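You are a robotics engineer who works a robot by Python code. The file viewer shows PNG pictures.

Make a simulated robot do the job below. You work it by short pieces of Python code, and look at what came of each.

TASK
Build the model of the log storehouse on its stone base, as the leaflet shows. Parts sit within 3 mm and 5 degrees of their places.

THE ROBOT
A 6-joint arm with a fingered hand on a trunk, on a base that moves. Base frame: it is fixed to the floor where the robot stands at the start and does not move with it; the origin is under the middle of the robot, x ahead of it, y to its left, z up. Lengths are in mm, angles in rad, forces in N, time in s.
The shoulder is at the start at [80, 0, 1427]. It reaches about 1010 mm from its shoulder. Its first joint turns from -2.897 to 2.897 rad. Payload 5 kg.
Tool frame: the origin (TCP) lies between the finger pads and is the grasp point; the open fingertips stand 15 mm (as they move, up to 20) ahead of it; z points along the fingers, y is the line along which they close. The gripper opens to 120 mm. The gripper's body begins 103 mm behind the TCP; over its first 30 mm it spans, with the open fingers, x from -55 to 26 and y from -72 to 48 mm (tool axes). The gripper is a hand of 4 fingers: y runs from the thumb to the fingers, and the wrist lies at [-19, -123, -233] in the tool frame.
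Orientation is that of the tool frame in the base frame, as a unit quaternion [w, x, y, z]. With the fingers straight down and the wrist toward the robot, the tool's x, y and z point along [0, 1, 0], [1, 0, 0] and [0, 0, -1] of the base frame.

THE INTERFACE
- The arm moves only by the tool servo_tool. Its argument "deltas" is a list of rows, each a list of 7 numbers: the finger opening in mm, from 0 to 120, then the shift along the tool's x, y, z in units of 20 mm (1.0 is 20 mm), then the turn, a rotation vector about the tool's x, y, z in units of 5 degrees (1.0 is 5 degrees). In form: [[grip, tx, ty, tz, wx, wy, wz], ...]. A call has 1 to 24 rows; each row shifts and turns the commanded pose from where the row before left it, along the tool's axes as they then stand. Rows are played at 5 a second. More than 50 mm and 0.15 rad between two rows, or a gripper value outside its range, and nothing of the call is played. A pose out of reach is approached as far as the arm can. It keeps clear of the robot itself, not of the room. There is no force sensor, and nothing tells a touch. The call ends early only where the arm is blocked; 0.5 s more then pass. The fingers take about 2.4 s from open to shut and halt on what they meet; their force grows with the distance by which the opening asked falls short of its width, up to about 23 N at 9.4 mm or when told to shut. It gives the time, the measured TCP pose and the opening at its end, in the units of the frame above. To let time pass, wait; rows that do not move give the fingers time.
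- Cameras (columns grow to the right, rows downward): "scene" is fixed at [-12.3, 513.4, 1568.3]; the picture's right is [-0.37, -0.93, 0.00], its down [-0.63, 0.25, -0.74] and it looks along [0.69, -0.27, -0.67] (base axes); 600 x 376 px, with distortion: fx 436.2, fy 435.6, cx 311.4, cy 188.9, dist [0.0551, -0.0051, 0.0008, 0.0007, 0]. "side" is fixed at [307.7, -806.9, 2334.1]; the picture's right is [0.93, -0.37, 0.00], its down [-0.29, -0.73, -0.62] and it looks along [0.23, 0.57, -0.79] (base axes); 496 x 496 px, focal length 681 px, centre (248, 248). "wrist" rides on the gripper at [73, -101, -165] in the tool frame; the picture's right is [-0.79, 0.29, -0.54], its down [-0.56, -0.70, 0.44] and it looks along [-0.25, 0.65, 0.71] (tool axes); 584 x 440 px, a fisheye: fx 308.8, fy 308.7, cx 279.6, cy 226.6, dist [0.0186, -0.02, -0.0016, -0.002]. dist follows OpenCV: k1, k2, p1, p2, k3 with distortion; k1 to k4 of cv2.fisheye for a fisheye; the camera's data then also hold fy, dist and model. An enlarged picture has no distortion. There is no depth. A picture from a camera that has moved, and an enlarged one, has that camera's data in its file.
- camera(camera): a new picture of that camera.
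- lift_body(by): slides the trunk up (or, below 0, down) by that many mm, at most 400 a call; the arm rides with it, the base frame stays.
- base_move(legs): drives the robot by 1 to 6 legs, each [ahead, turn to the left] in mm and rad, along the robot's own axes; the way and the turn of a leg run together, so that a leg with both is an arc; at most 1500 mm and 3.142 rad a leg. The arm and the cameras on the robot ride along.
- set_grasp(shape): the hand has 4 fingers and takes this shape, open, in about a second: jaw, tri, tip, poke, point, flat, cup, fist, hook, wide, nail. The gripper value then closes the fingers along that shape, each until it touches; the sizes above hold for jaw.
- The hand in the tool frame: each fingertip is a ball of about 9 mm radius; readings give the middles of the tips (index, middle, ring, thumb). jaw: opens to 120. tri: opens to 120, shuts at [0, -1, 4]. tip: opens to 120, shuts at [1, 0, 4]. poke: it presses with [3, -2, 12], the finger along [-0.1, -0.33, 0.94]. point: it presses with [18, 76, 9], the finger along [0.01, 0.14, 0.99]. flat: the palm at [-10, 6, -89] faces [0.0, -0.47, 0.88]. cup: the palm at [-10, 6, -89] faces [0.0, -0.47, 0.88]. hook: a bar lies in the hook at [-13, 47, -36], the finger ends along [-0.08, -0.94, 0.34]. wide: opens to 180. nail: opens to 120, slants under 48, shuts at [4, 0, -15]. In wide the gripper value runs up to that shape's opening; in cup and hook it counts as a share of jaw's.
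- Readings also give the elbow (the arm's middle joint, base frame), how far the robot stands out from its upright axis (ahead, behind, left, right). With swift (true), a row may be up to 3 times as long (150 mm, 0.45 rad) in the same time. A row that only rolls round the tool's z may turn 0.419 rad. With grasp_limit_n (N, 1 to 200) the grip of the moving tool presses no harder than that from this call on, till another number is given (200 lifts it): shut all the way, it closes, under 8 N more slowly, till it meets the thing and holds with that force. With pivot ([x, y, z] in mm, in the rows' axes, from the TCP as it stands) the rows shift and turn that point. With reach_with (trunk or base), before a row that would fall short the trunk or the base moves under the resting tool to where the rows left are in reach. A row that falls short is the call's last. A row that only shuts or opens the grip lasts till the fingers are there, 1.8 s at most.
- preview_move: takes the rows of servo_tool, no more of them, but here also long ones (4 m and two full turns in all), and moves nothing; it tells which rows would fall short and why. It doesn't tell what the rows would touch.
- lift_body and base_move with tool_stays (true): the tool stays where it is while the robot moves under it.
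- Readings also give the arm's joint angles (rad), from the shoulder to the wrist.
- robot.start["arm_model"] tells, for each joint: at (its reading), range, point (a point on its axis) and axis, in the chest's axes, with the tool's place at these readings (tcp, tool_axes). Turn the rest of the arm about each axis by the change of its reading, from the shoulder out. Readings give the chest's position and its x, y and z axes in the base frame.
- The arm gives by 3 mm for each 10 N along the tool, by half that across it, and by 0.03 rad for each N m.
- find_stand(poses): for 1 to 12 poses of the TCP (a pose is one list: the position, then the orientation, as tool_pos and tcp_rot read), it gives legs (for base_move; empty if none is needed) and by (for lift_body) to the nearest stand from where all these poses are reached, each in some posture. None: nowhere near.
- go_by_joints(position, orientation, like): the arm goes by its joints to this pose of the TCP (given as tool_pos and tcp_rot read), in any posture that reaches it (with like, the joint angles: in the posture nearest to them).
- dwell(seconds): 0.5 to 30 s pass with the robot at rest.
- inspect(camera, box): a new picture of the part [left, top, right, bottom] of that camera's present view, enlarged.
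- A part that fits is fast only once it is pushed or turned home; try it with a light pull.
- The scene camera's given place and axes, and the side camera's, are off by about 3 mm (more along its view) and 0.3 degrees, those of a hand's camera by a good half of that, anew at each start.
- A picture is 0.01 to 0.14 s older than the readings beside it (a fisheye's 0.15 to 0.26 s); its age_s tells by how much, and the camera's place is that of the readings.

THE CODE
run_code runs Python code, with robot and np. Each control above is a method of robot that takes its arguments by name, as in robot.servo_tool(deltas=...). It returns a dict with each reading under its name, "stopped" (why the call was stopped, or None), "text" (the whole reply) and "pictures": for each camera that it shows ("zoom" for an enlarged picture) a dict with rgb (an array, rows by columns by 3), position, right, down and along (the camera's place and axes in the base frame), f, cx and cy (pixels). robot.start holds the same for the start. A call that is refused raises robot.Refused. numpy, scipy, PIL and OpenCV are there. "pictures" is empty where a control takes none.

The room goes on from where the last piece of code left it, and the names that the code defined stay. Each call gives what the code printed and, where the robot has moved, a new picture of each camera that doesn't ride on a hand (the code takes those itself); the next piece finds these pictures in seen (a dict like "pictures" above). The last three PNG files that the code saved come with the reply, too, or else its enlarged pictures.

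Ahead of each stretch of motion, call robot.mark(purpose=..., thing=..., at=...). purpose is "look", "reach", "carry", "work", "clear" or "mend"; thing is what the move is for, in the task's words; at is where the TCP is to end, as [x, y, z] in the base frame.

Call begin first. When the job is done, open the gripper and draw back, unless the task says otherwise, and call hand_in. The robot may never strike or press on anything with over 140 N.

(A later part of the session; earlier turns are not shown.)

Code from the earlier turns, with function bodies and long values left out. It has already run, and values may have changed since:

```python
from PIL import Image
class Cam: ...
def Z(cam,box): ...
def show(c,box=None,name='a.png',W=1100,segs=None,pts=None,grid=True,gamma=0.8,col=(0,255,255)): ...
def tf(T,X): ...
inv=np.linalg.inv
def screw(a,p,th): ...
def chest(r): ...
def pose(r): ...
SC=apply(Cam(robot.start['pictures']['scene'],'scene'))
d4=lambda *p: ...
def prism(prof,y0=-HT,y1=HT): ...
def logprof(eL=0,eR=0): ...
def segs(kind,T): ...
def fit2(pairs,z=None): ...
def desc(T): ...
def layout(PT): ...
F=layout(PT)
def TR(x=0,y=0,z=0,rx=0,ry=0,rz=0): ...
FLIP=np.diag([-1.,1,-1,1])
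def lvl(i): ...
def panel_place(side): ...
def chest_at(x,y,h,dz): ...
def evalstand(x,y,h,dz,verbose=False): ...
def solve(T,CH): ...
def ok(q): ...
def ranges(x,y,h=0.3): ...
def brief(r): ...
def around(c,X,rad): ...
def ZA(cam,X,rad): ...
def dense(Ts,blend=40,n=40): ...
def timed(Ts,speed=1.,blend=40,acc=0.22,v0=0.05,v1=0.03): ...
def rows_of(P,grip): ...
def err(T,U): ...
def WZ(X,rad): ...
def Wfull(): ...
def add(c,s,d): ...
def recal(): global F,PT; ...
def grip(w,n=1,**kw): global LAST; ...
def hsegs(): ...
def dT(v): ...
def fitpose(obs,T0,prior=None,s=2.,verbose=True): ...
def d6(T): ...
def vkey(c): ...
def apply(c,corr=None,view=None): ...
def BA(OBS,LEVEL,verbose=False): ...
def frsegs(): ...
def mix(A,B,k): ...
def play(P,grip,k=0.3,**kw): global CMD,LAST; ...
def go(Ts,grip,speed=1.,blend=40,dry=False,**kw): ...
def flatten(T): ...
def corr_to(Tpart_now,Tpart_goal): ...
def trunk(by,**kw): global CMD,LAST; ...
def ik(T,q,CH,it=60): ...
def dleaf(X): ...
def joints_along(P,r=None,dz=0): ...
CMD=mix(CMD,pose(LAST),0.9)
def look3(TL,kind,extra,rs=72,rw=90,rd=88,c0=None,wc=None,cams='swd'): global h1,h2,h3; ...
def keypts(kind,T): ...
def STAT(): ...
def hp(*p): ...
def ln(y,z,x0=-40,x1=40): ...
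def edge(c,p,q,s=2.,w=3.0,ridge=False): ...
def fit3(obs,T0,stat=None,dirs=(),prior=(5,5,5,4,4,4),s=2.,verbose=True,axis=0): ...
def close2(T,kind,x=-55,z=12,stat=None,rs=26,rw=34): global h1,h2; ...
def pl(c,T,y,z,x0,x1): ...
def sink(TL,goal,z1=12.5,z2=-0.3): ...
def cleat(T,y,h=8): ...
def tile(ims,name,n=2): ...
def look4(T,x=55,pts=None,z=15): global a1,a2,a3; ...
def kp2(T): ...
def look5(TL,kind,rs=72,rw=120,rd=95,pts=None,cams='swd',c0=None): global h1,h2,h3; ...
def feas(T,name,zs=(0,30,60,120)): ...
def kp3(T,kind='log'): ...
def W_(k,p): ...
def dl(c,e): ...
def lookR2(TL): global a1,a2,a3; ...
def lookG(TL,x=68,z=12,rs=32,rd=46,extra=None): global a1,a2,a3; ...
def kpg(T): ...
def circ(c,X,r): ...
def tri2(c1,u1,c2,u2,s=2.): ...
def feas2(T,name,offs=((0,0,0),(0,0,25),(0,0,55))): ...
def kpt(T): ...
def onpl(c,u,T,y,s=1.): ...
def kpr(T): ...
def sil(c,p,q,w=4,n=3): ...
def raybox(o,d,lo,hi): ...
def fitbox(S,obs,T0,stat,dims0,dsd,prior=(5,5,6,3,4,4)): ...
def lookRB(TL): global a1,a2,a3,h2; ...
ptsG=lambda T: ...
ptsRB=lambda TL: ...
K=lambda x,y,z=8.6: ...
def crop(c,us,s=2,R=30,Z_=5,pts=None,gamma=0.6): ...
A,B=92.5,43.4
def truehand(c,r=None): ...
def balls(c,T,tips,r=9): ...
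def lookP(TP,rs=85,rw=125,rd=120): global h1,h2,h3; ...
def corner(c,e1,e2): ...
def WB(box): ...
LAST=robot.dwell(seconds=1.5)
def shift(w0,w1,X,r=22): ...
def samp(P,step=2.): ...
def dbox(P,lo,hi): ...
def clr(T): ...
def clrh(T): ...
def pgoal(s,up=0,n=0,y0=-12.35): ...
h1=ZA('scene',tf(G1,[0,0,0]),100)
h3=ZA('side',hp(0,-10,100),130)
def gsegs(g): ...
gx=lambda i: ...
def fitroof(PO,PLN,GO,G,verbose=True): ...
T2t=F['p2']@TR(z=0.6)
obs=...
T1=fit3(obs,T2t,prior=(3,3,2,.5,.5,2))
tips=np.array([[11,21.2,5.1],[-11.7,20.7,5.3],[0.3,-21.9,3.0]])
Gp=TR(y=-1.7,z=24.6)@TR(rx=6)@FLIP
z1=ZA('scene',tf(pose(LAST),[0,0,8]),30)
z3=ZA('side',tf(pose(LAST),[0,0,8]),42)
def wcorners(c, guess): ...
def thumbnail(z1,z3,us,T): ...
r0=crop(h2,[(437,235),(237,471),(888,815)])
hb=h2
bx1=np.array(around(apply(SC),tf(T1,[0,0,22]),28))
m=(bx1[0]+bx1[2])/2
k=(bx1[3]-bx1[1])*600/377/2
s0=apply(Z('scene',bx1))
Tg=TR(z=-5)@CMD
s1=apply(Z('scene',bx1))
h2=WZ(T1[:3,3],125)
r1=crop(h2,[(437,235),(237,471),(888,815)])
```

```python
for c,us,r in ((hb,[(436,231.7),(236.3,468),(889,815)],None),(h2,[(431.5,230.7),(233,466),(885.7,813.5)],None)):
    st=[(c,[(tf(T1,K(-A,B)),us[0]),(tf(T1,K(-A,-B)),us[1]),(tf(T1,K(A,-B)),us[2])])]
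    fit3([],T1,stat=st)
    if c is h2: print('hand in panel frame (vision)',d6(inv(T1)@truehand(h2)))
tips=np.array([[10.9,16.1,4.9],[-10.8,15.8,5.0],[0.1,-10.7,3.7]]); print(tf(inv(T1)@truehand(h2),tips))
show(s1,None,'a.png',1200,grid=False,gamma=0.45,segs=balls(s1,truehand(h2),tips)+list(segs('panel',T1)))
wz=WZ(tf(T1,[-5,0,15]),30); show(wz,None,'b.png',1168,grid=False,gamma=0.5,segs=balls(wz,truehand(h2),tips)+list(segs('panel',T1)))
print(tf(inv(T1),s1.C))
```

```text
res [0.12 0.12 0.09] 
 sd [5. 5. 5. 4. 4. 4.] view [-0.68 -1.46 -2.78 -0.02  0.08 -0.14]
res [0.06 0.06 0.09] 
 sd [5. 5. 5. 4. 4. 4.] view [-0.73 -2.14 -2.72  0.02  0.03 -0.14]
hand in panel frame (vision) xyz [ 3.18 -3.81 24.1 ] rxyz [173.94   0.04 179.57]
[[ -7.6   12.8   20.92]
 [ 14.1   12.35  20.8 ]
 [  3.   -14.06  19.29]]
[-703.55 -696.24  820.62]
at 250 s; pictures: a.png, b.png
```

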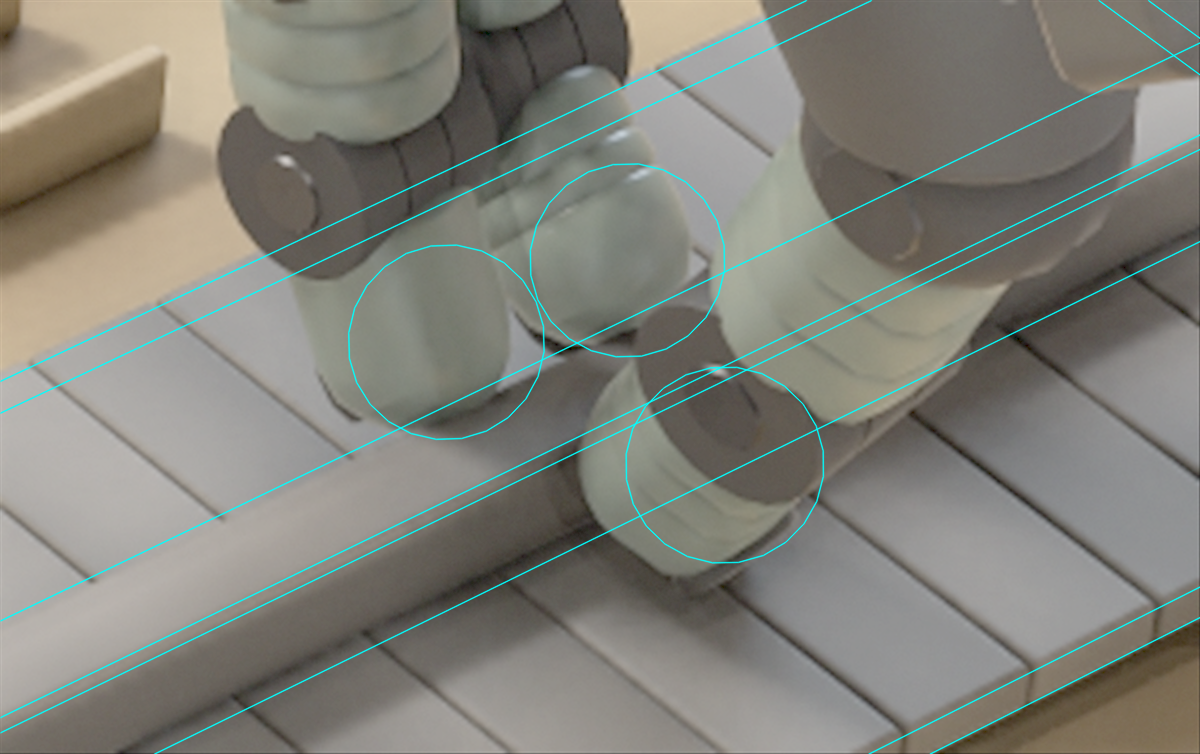

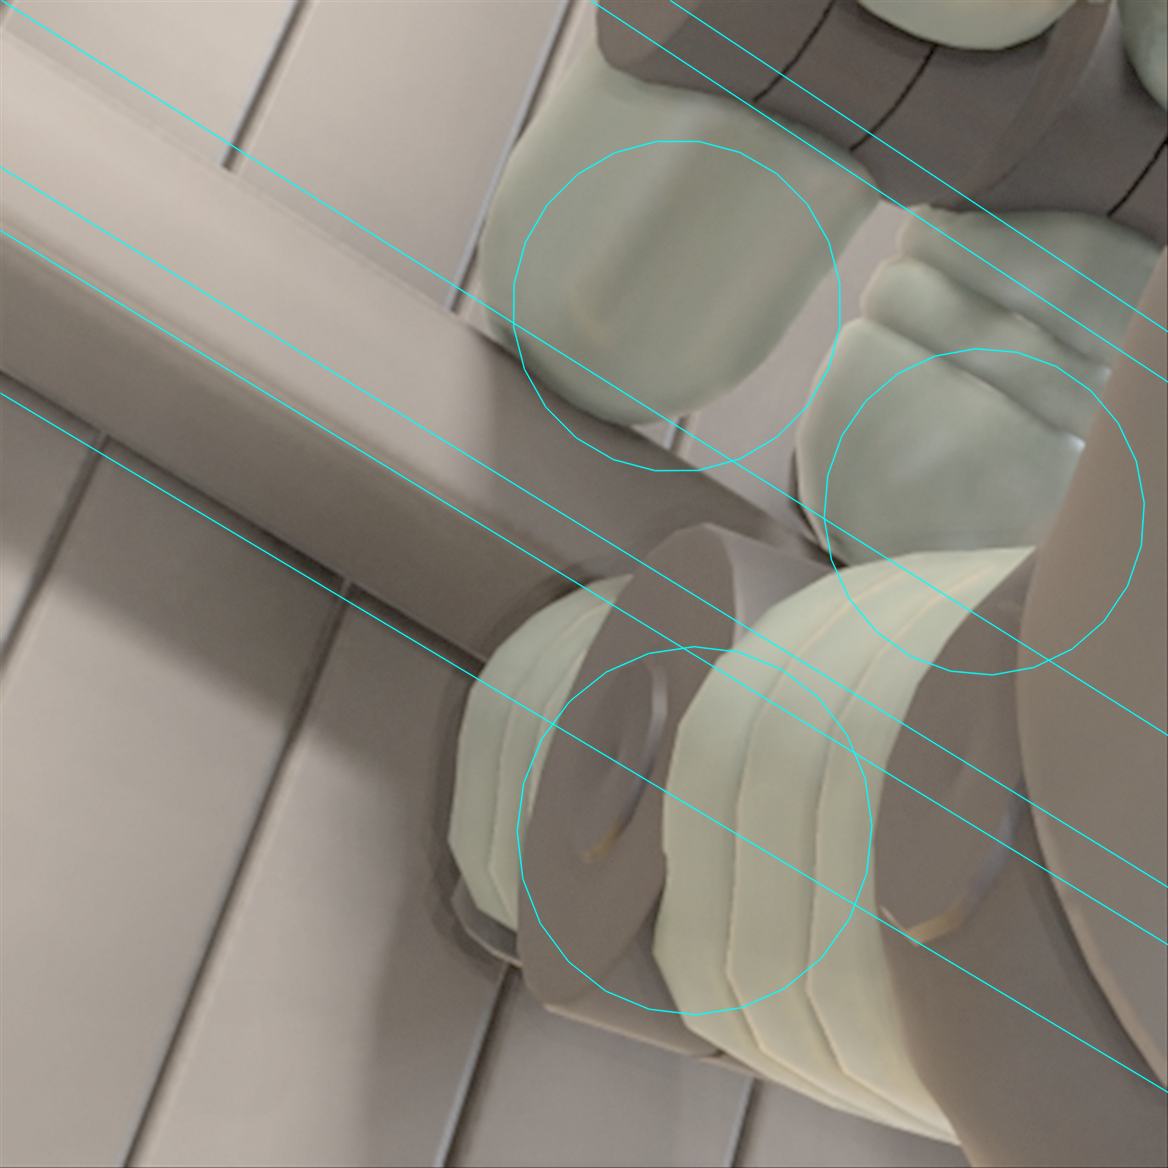

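```python
piv=T1@TR(y=-13,z=9)
Tr=piv@TR(rx=-2.5)@inv(piv)@CMD
print(d6(inv(T1)@Tr))
G2=pgoal(1)
robot.mark(purpose='carry',thing='right roof panel',at=[float(v) for v in (G2@inv(T1)@pose(LAST))[:3,3]])
P=[CMD,Tr,Tr]+[TR(z=z)@Tr for z in(3,7,13,21,29,35)]
play(P,0,k=0)
TP=TR(z=28.5)@T1
lookP(TP)
bx=np.clip(around(apply(Cam(robot.camera(camera='wrist')['pictures']['wrist'],'wrist')),tf(TP,[-45,-5,8]),68),0,[584,440,584,440]); w0=WB(bx)
```

```text
xyz [-0.97 -2.7  19.65] rxyz [ 176.48   -0.16 -179.9 ]
t 252.1 stop None pos [828.0, -10.1, 809.6] w 0.0 q [0.143, 0.058, 0.0, 1.494, 0.321, -0.897, -0.501] trunk [-762.0, 78.0] base [220.5, 3.2, -0.006]
  tips [[10.7, 10.5, 5.2], [-11.1, 8.8, 5.2], [-32.8, -7.7, -64.6], [0.2, -6.6, 2.7]]
  off aim: dp [-0.72 -1.85 -1.74] drot(deg) [ 0.07 -0.13 -0.07]
at 252 s; pictures: scene, side, b.png, a.png, c.png
```

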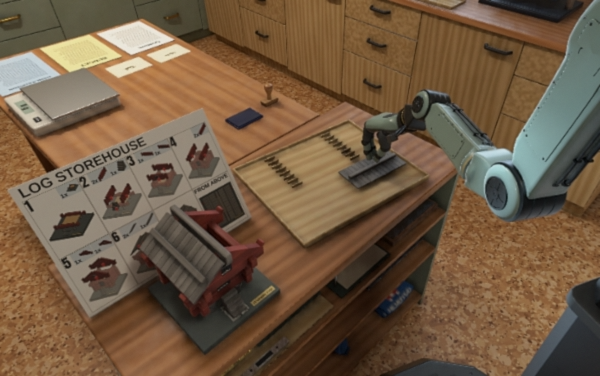

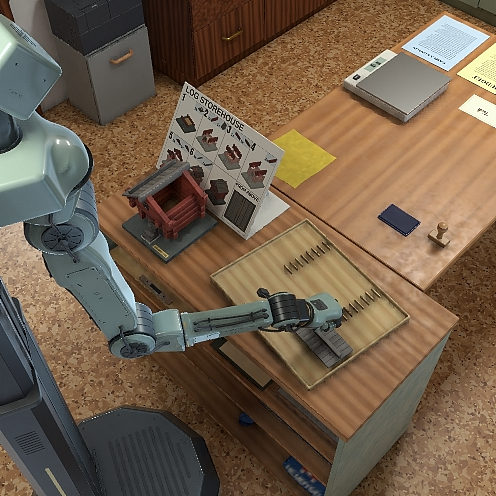

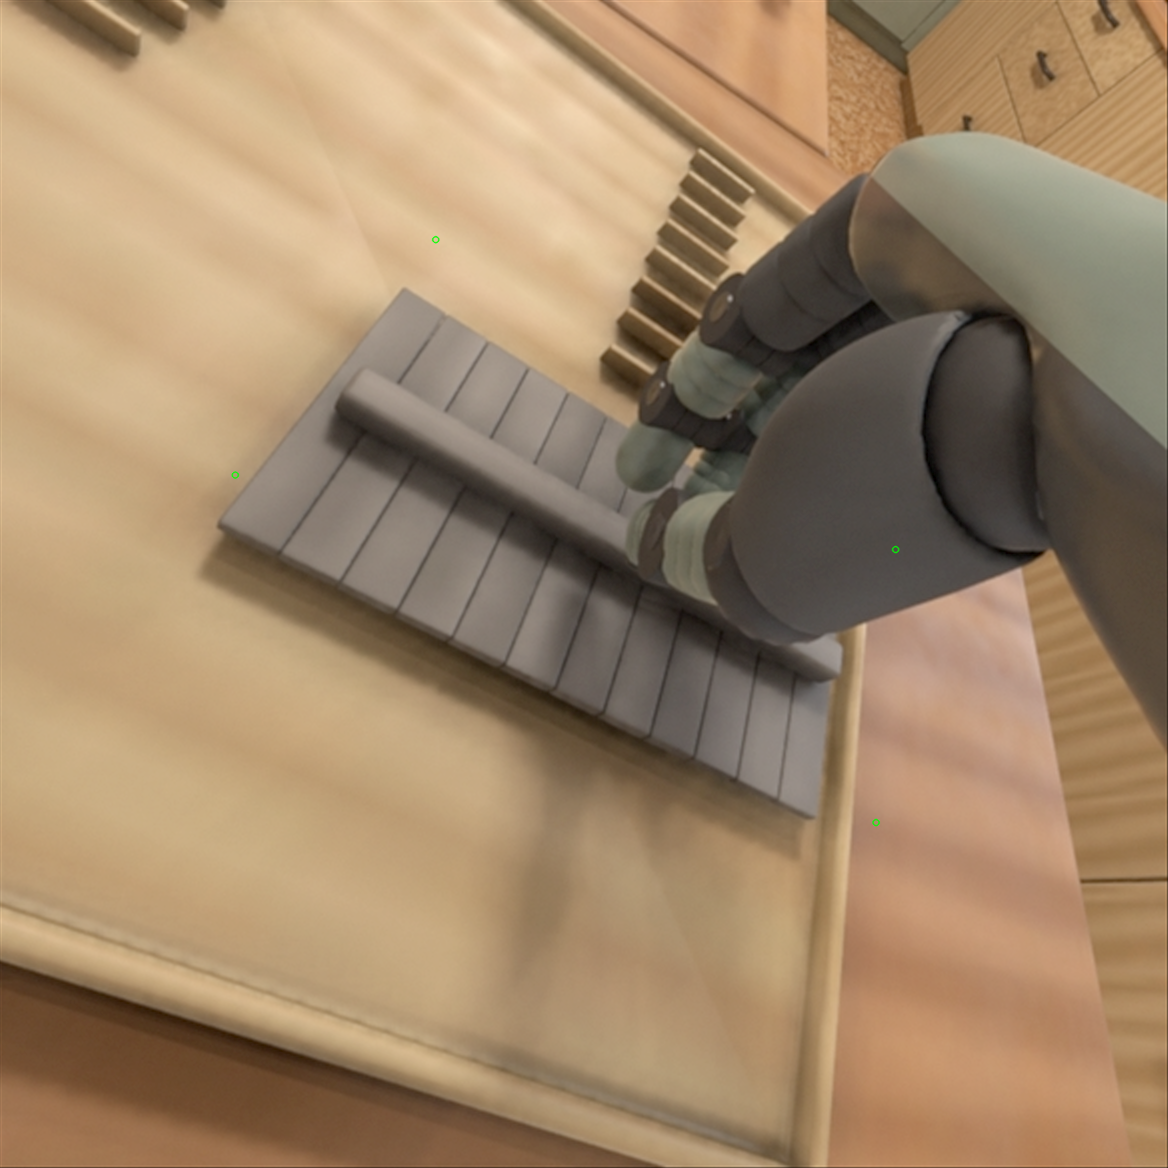

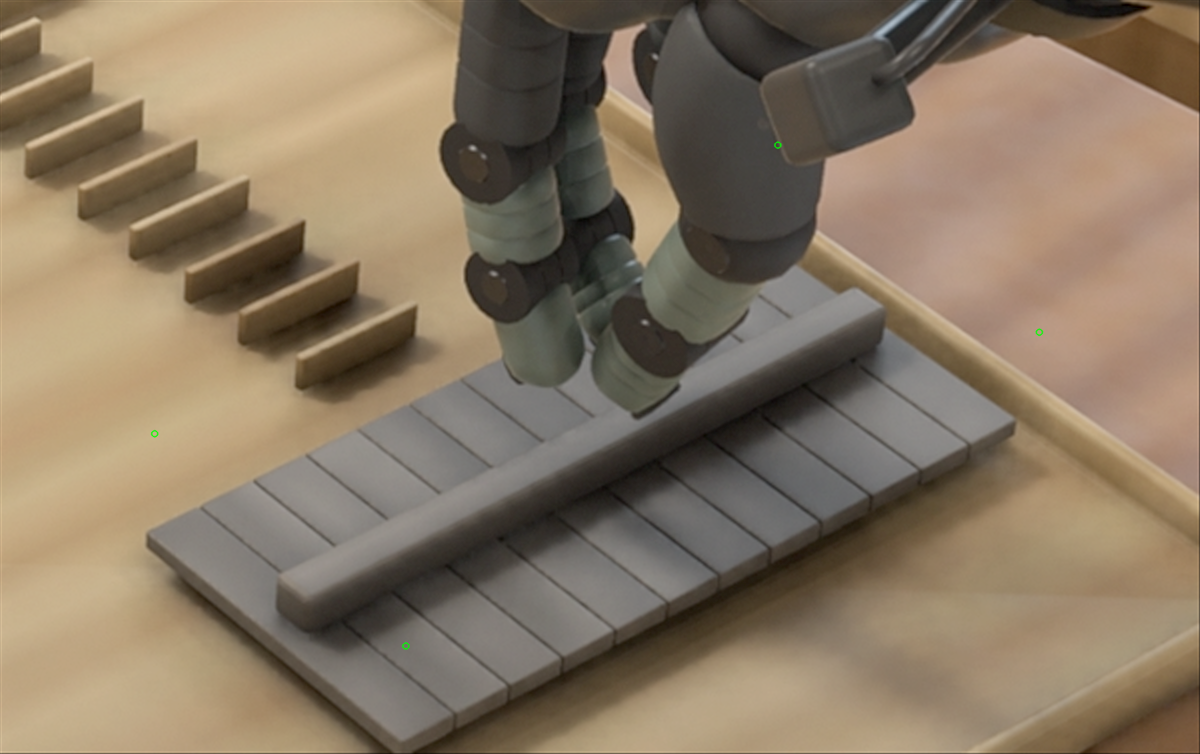

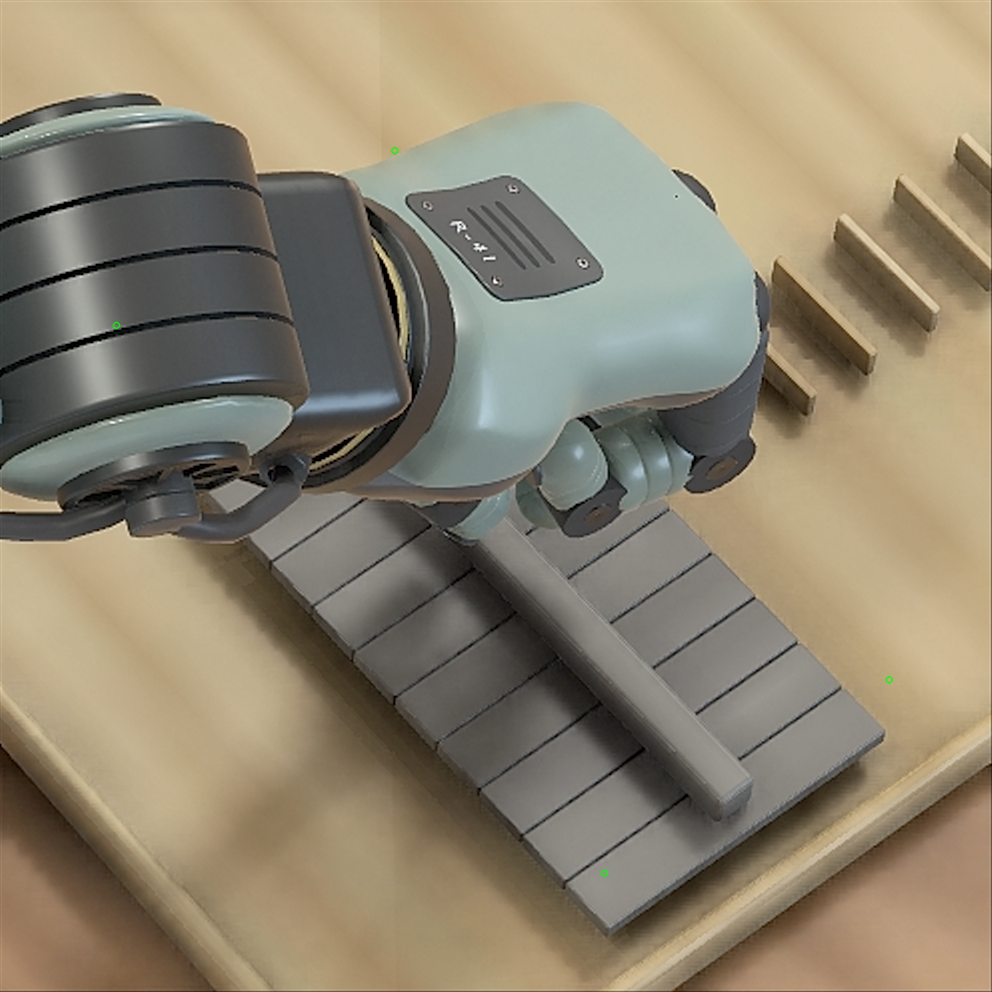

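```python
robot.mark(purpose='mend',thing='right roof panel',at=[float(v) for v in (T1@TR(z=10))[:3,3]])
LAST=robot.set_grasp(shape='nail'); brief(LAST)
grip(24,grasp_limit_n=8)
z1=ZA('scene',tf(pose(LAST),[0,0,-12]),45); show(z1,None,'a.png',1200,grid=False,gamma=0.5)
z3=ZA('side',tf(pose(LAST),[0,0,-5]),55); show(z3,None,'c.png',992,grid=False,gamma=0.5)
z2=WZ(tf(pose(LAST),[0,0,-10]),55); show(z2,None,'b.png',1168,grid=False,gamma=0.6)
print(LAST['text'][:1500])
```

```text
t 253.0 stop None pos [827.8, -10.0, 809.3] w 110.5 q [0.143, 0.058, 0.0, 1.494, 0.321, -0.897, -0.501] trunk [-762.0, 78.0] base [220.5, 3.2, -0.006]
  tips [[1.6, 65.4, 3.9], [-12.1, -3.7, -54.6], [-32.8, -7.7, -64.6], [1.3, -65.8, 2.9]]
t 255.8 stop None pos [827.9, -10.0, 809.2] w 24.8 q [0.143, 0.058, 0.0, 1.492, 0.321, -0.897, -0.503] trunk [-762.0, 78.0] base [220.5, 3.2, -0.006]
  tips [[4.1, 21.3, -15.2], [-12.2, -4.0, -55.5], [-32.8, -7.7, -64.6], [2.5, -23.1, -16.3]]
time_s: 255.8
tool_pos: [827.9, -10.0, 809.2]
tcp_rot: [0.022, 0.619, 0.785, 0.028]
gripper_width: 24.8
shape: nail
fingertips: [[4.1, 21.3, -15.2], [-12.2, -4.0, -55.5], [-32.8, -7.7, -64.6], [2.5, -23.1, -16.3]]
joint angles: [0.143, 0.058, 0.0, 1.492, 0.321, -0.897, -0.503]
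elbow: [362.0, -10.8, 1078.3]
joints allow a turn about the tool's z of: [2.793, -1.92]
trunk travel left (down, up): [-762.0, 78.0]
robot x, y, heading: [220.5, 3.2, -0.006]
stands out: [675.0, 296.0, 338.0, 338.0]
chest position: [221.7, -0.6, 1483.3]
chest axes: [[1.0, -0.0065, 0.0], [0.0065, 1.0, 0.0], [0.0, 0.0, 1.0]]
at 256 s; pictures: scene, side, a.png, c.png, b.png
```

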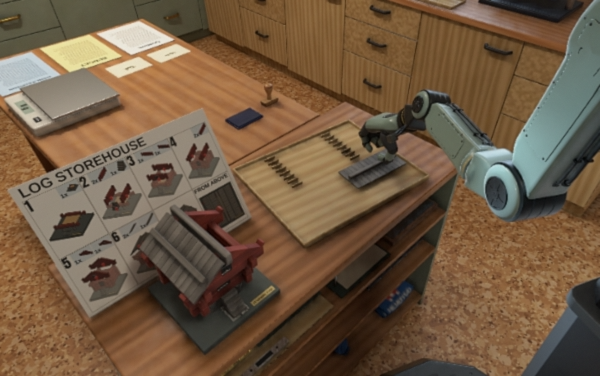

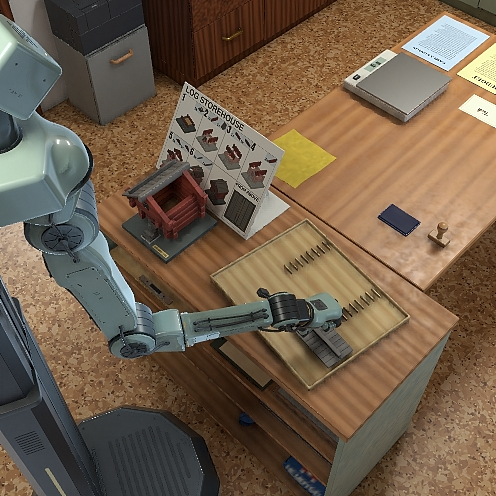

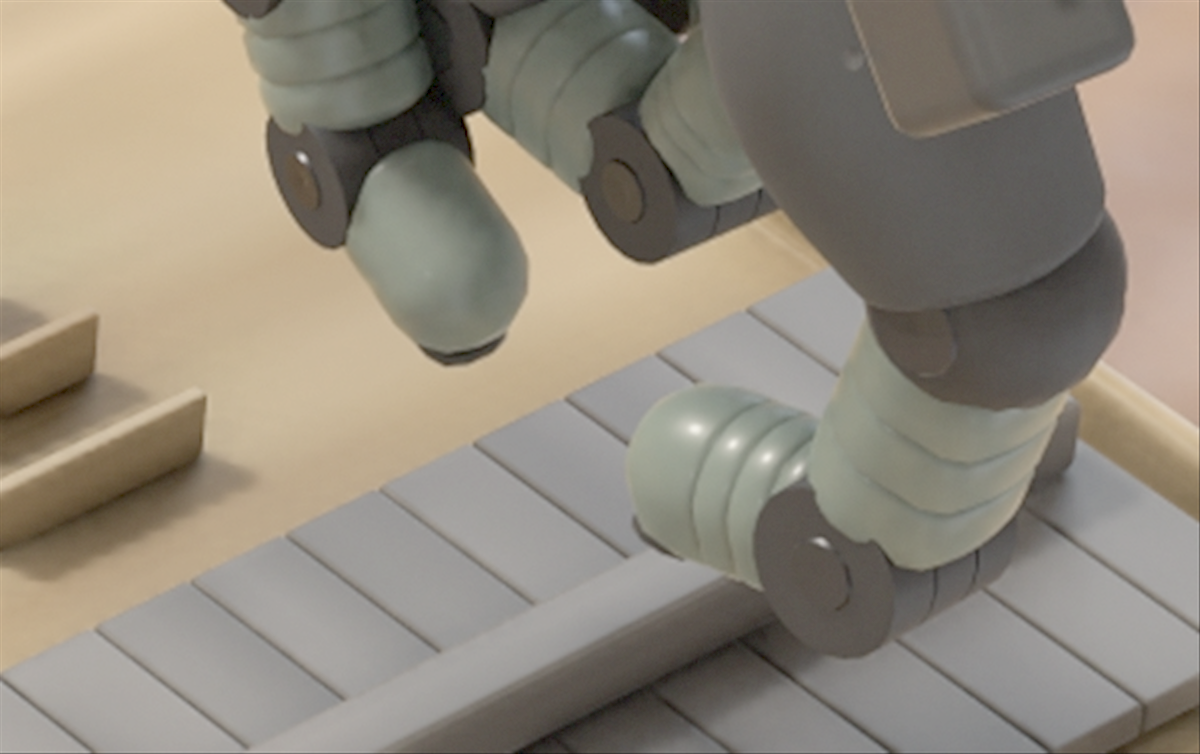

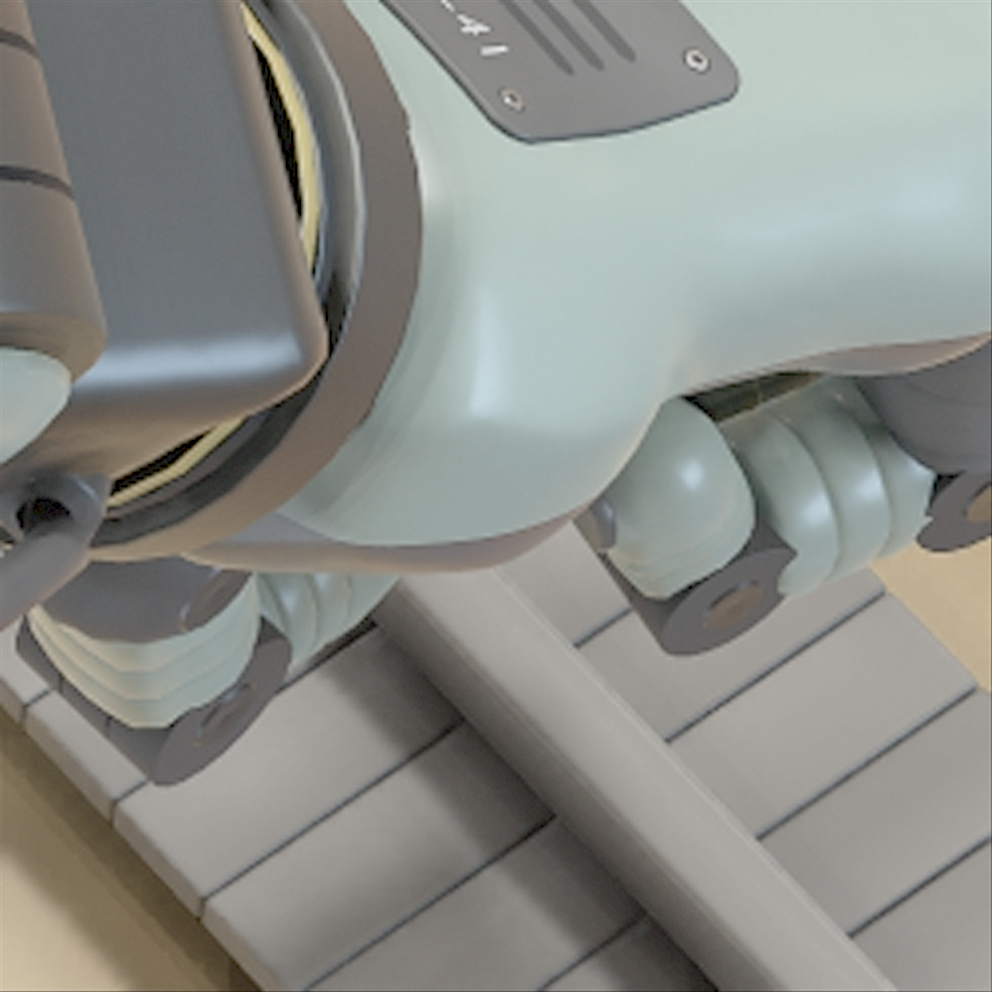

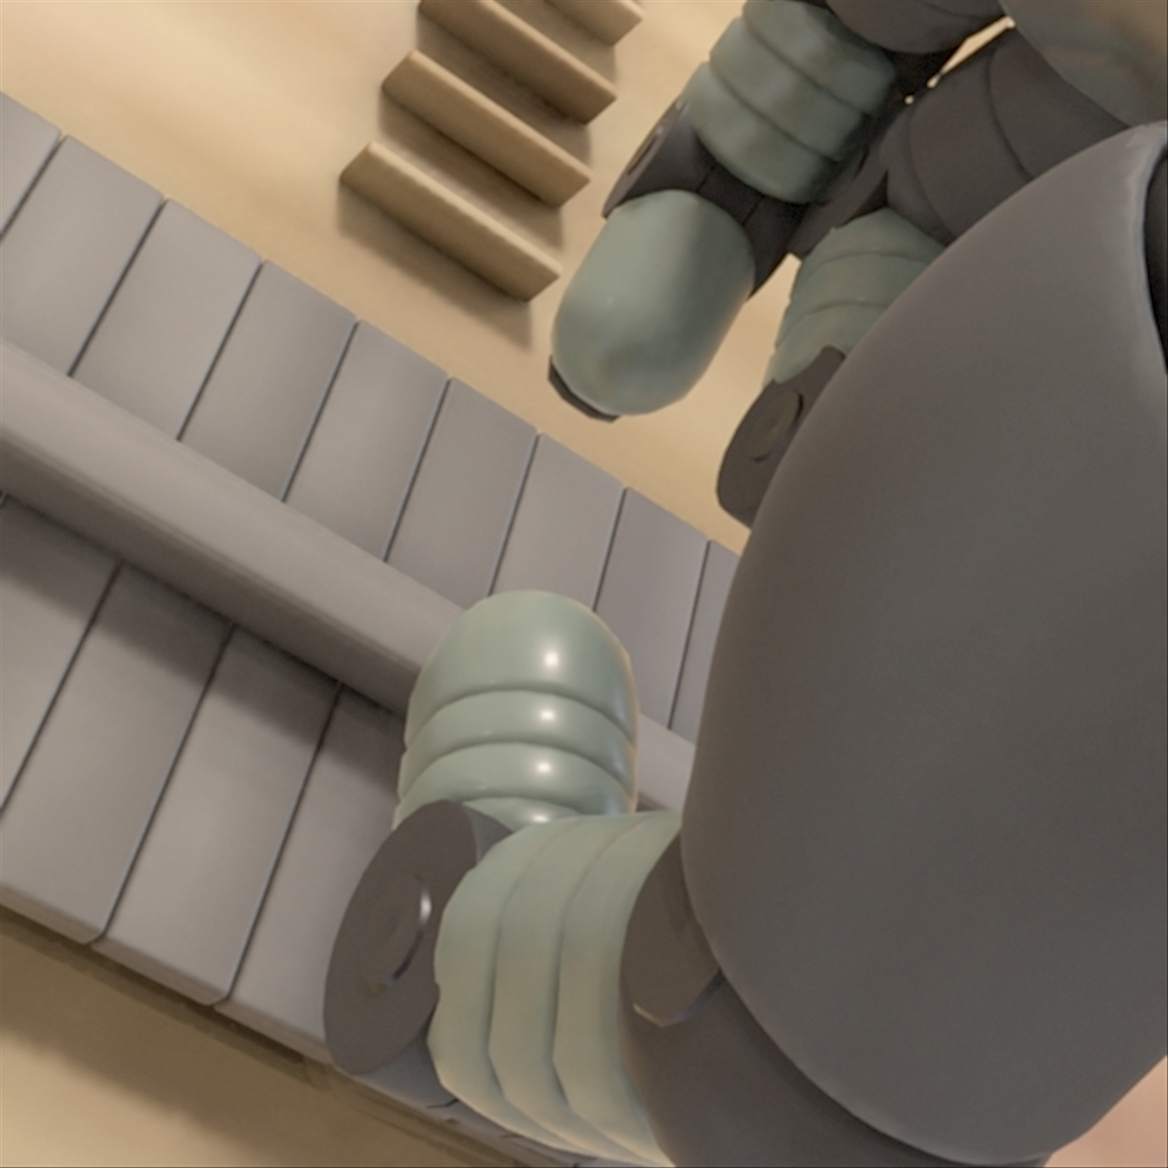

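```python
Th_=pose(LAST)
def onx(c,u,x,T=Th_,s=2.):
    Ti=inv(T); o=tf(Ti,c.C); d=Ti[:3,:3]@c.ray(np.array(u)/s)[0]; return o+d*(x-o[0])/d[0]
for nm,c,u,x in [('idx ball',z1,(455,278),4),('idx nail mid',z1,(468,358),4),('idx nail L',z1,(443,364),8),('idx nail R',z1,(502,341),0),('idx joint',z1,(302,180),13.5),
                 ('idx ball w',z2,(638,328),4),('idx nail w',z2,(578,402),4),
                 ('th ball',z1,(708,465),2.5),('th nail',z1,(636,530),8),('th joint',z1,(822,572),13.5)]:
    print(nm,onx(c,u,x))
lookP(T1)
r1=crop(h2,[tuple(2*h2.proj(tf(T1,p))[0]) for p in (K(-A,B),K(-A,-B),K(A,-B),K(A,-B))]); r2=crop(h1,[tuple(2*h1.proj(tf(T1,p))[0]) for p in (K(-A,B),K(-A,-B),K(A,-B),K(A,B))]); r3=crop(h3,[tuple(2*h3.proj(tf(T1,p))[0]) for p in (K(A,-B),K(A,B),K(A,B),K(A,B))])
Image.fromarray(np.vstack([r1,r2,r3])).save('c.png')
```

```text
idx ball [  4.    21.88 -13.29]
idx nail mid [ 4.   17.59 -3.92]
idx nail L [ 8.   17.65 -4.79]
idx nail R [ 0.   16.38 -5.59]
idx joint [ 13.5   40.07 -19.83]
idx ball w [  4.    22.92 -15.19]
idx nail w [ 4.   16.59 -6.58]
th ball [  2.5  -21.34 -15.08]
th nail [  8.   -17.23  -4.55]
th joint [ 13.5  -50.88 -26.02]
at 256 s; pictures: b.png, a.png, c.png
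```

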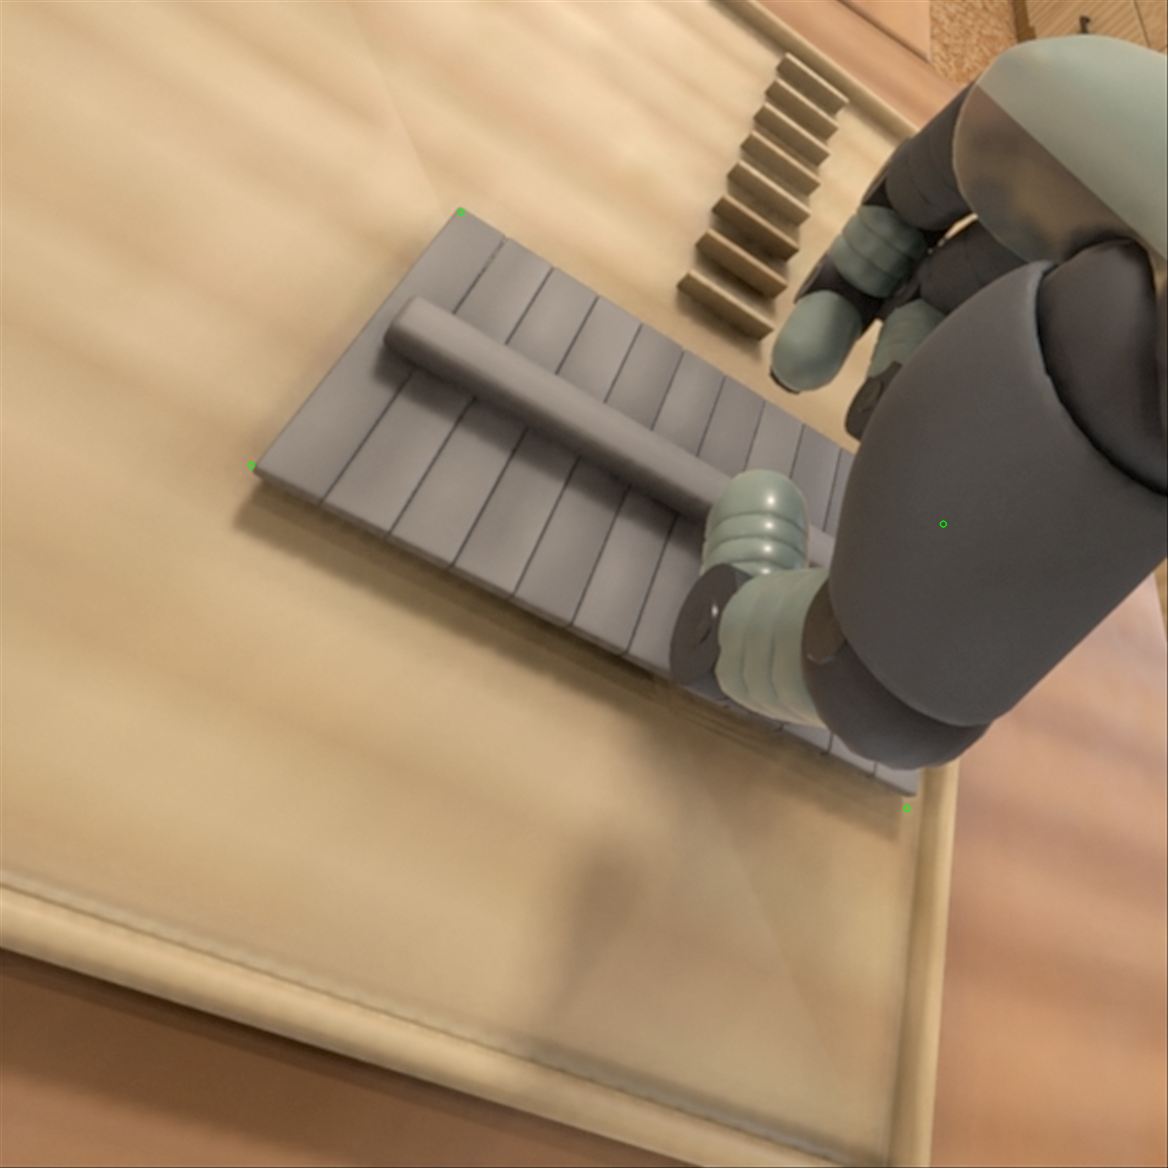

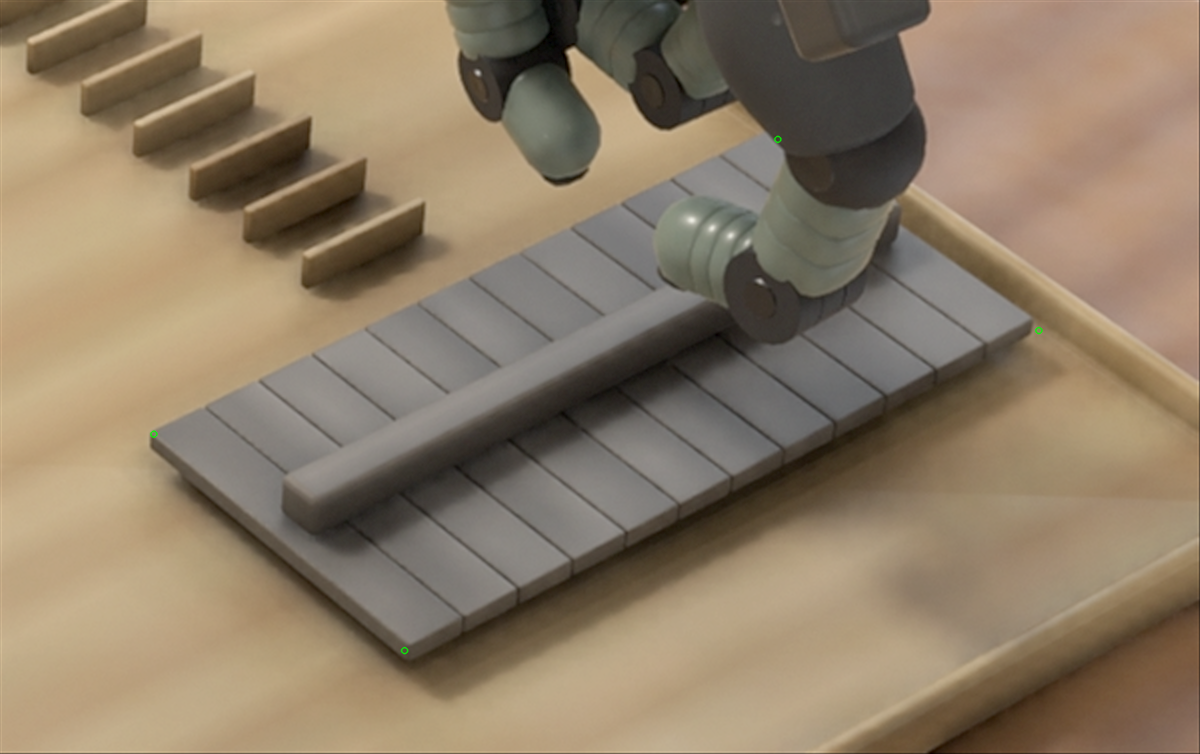

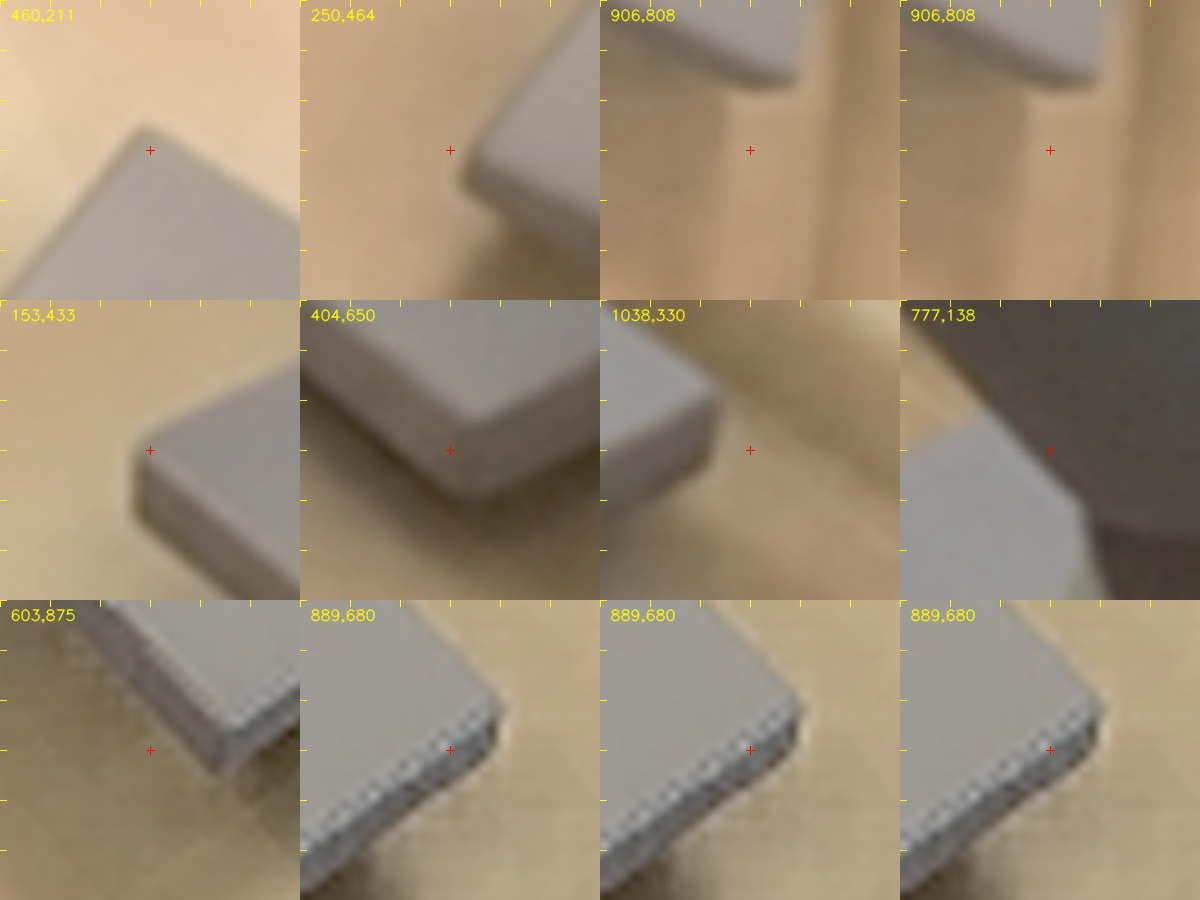

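```python
obs=[(h2,[(K(-A,B),(459.8,205.5)),(K(-A,-B),(253.8,467.5)),(K(A,-B),(916.5,794))]),
     (h1,[(K(-A,B),(149.5,432.5)),(K(-A,-B),(408.5,645)),(K(A,-B),(1033,319))]),
     (h3,[(K(A,-B),(619.5,872)),(K(A,B),(900.3,672))])]
T1n=fit3(obs,T1,prior=(3,3,.3,.2,.2,2)); print(d6(inv(T1)@T1n)); T1=T1n
print('hand in panel frame (vision)',d6(inv(T1)@truehand(h2))); print('(reading)',d6(inv(T1)@pose(LAST))); print('(cmd)',d6(inv(T1)@CMD))
Gp=TR(x=4.0,y=0,z=2.6)@FLIP
Tg=CMD@inv(truehand(h2))@(T1@Gp); print(d6(inv(T1)@Tg))
go([TR(z=24)@Tg,TR(z=6)@Tg,Tg],24,speed=0.45,blend=10,k=0)
print('(reading)',d6(inv(T1)@pose(LAST)))
z1=ZA('scene',tf(T1,[0,0,18]),36); show(z1,None,'a.png',1200,grid=False,gamma=0.45,pts=tf(T1,[[0,y,8.6] for y in(-43,-30,-15,15,30,43)]))
z3=ZA('side',tf(T1,[0,0,18]),50); show(z3,None,'c.png',992,grid=False,gamma=0.45)
z2=WZ(tf(T1,[0,0,14]),42); show(z2,None,'b.png',1168,grid=False,gamma=0.55)
```

```text
res [0.24 0.3  0.09 0.54 0.21 0.33 0.12 0.03] 
 sd [0.19 0.2  0.21 0.16 0.14 0.11] view [ 0.75 -0.34 -2.21 -0.08  0.15 -0.32]
xyz [0.57 1.93 0.21] rxyz [0.   0.03 1.01]
hand in panel frame (vision) xyz [ 0.46 -4.97 50.09] rxyz [176.5   -0.12 178.7 ]
(reading) xyz [-0.05 -5.6  52.31] rxyz [176.34  -0.17 179.02]
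(cmd) xyz [-1.53 -4.35 54.44] rxyz [176.48  -0.13 179.09]
xyz [1.97 0.66 6.95] rxyz [ 179.98   -0.01 -179.61]
rows 5 unreached 0 elbow 1.26..1.47 pitch -0.90..-0.83 roll -0.55..-0.49 leaflet 355
t 257.2 stop None pos [833.8, -10.1, 761.9] w 24.9 q [0.136, 0.131, 0.0, 1.288, 0.328, -0.827, -0.546] trunk [-762.0, 78.0] base [220.5, 3.2, -0.006]
  tips [[4.1, 21.3, -15.2], [-12.2, -4.0, -55.5], [-32.8, -7.7, -64.6], [2.8, -22.1, -16.4]]
  off aim: dp [-1.02  0.34 -2.  ] drot(deg) [ 0.29 -0.16 -0.47]
(reading) xyz [ 1.38 -0.25  4.96] rxyz [179.75  -0.25 179.92]
at 257 s; pictures: scene, side, a.png, c.png, b.png
```

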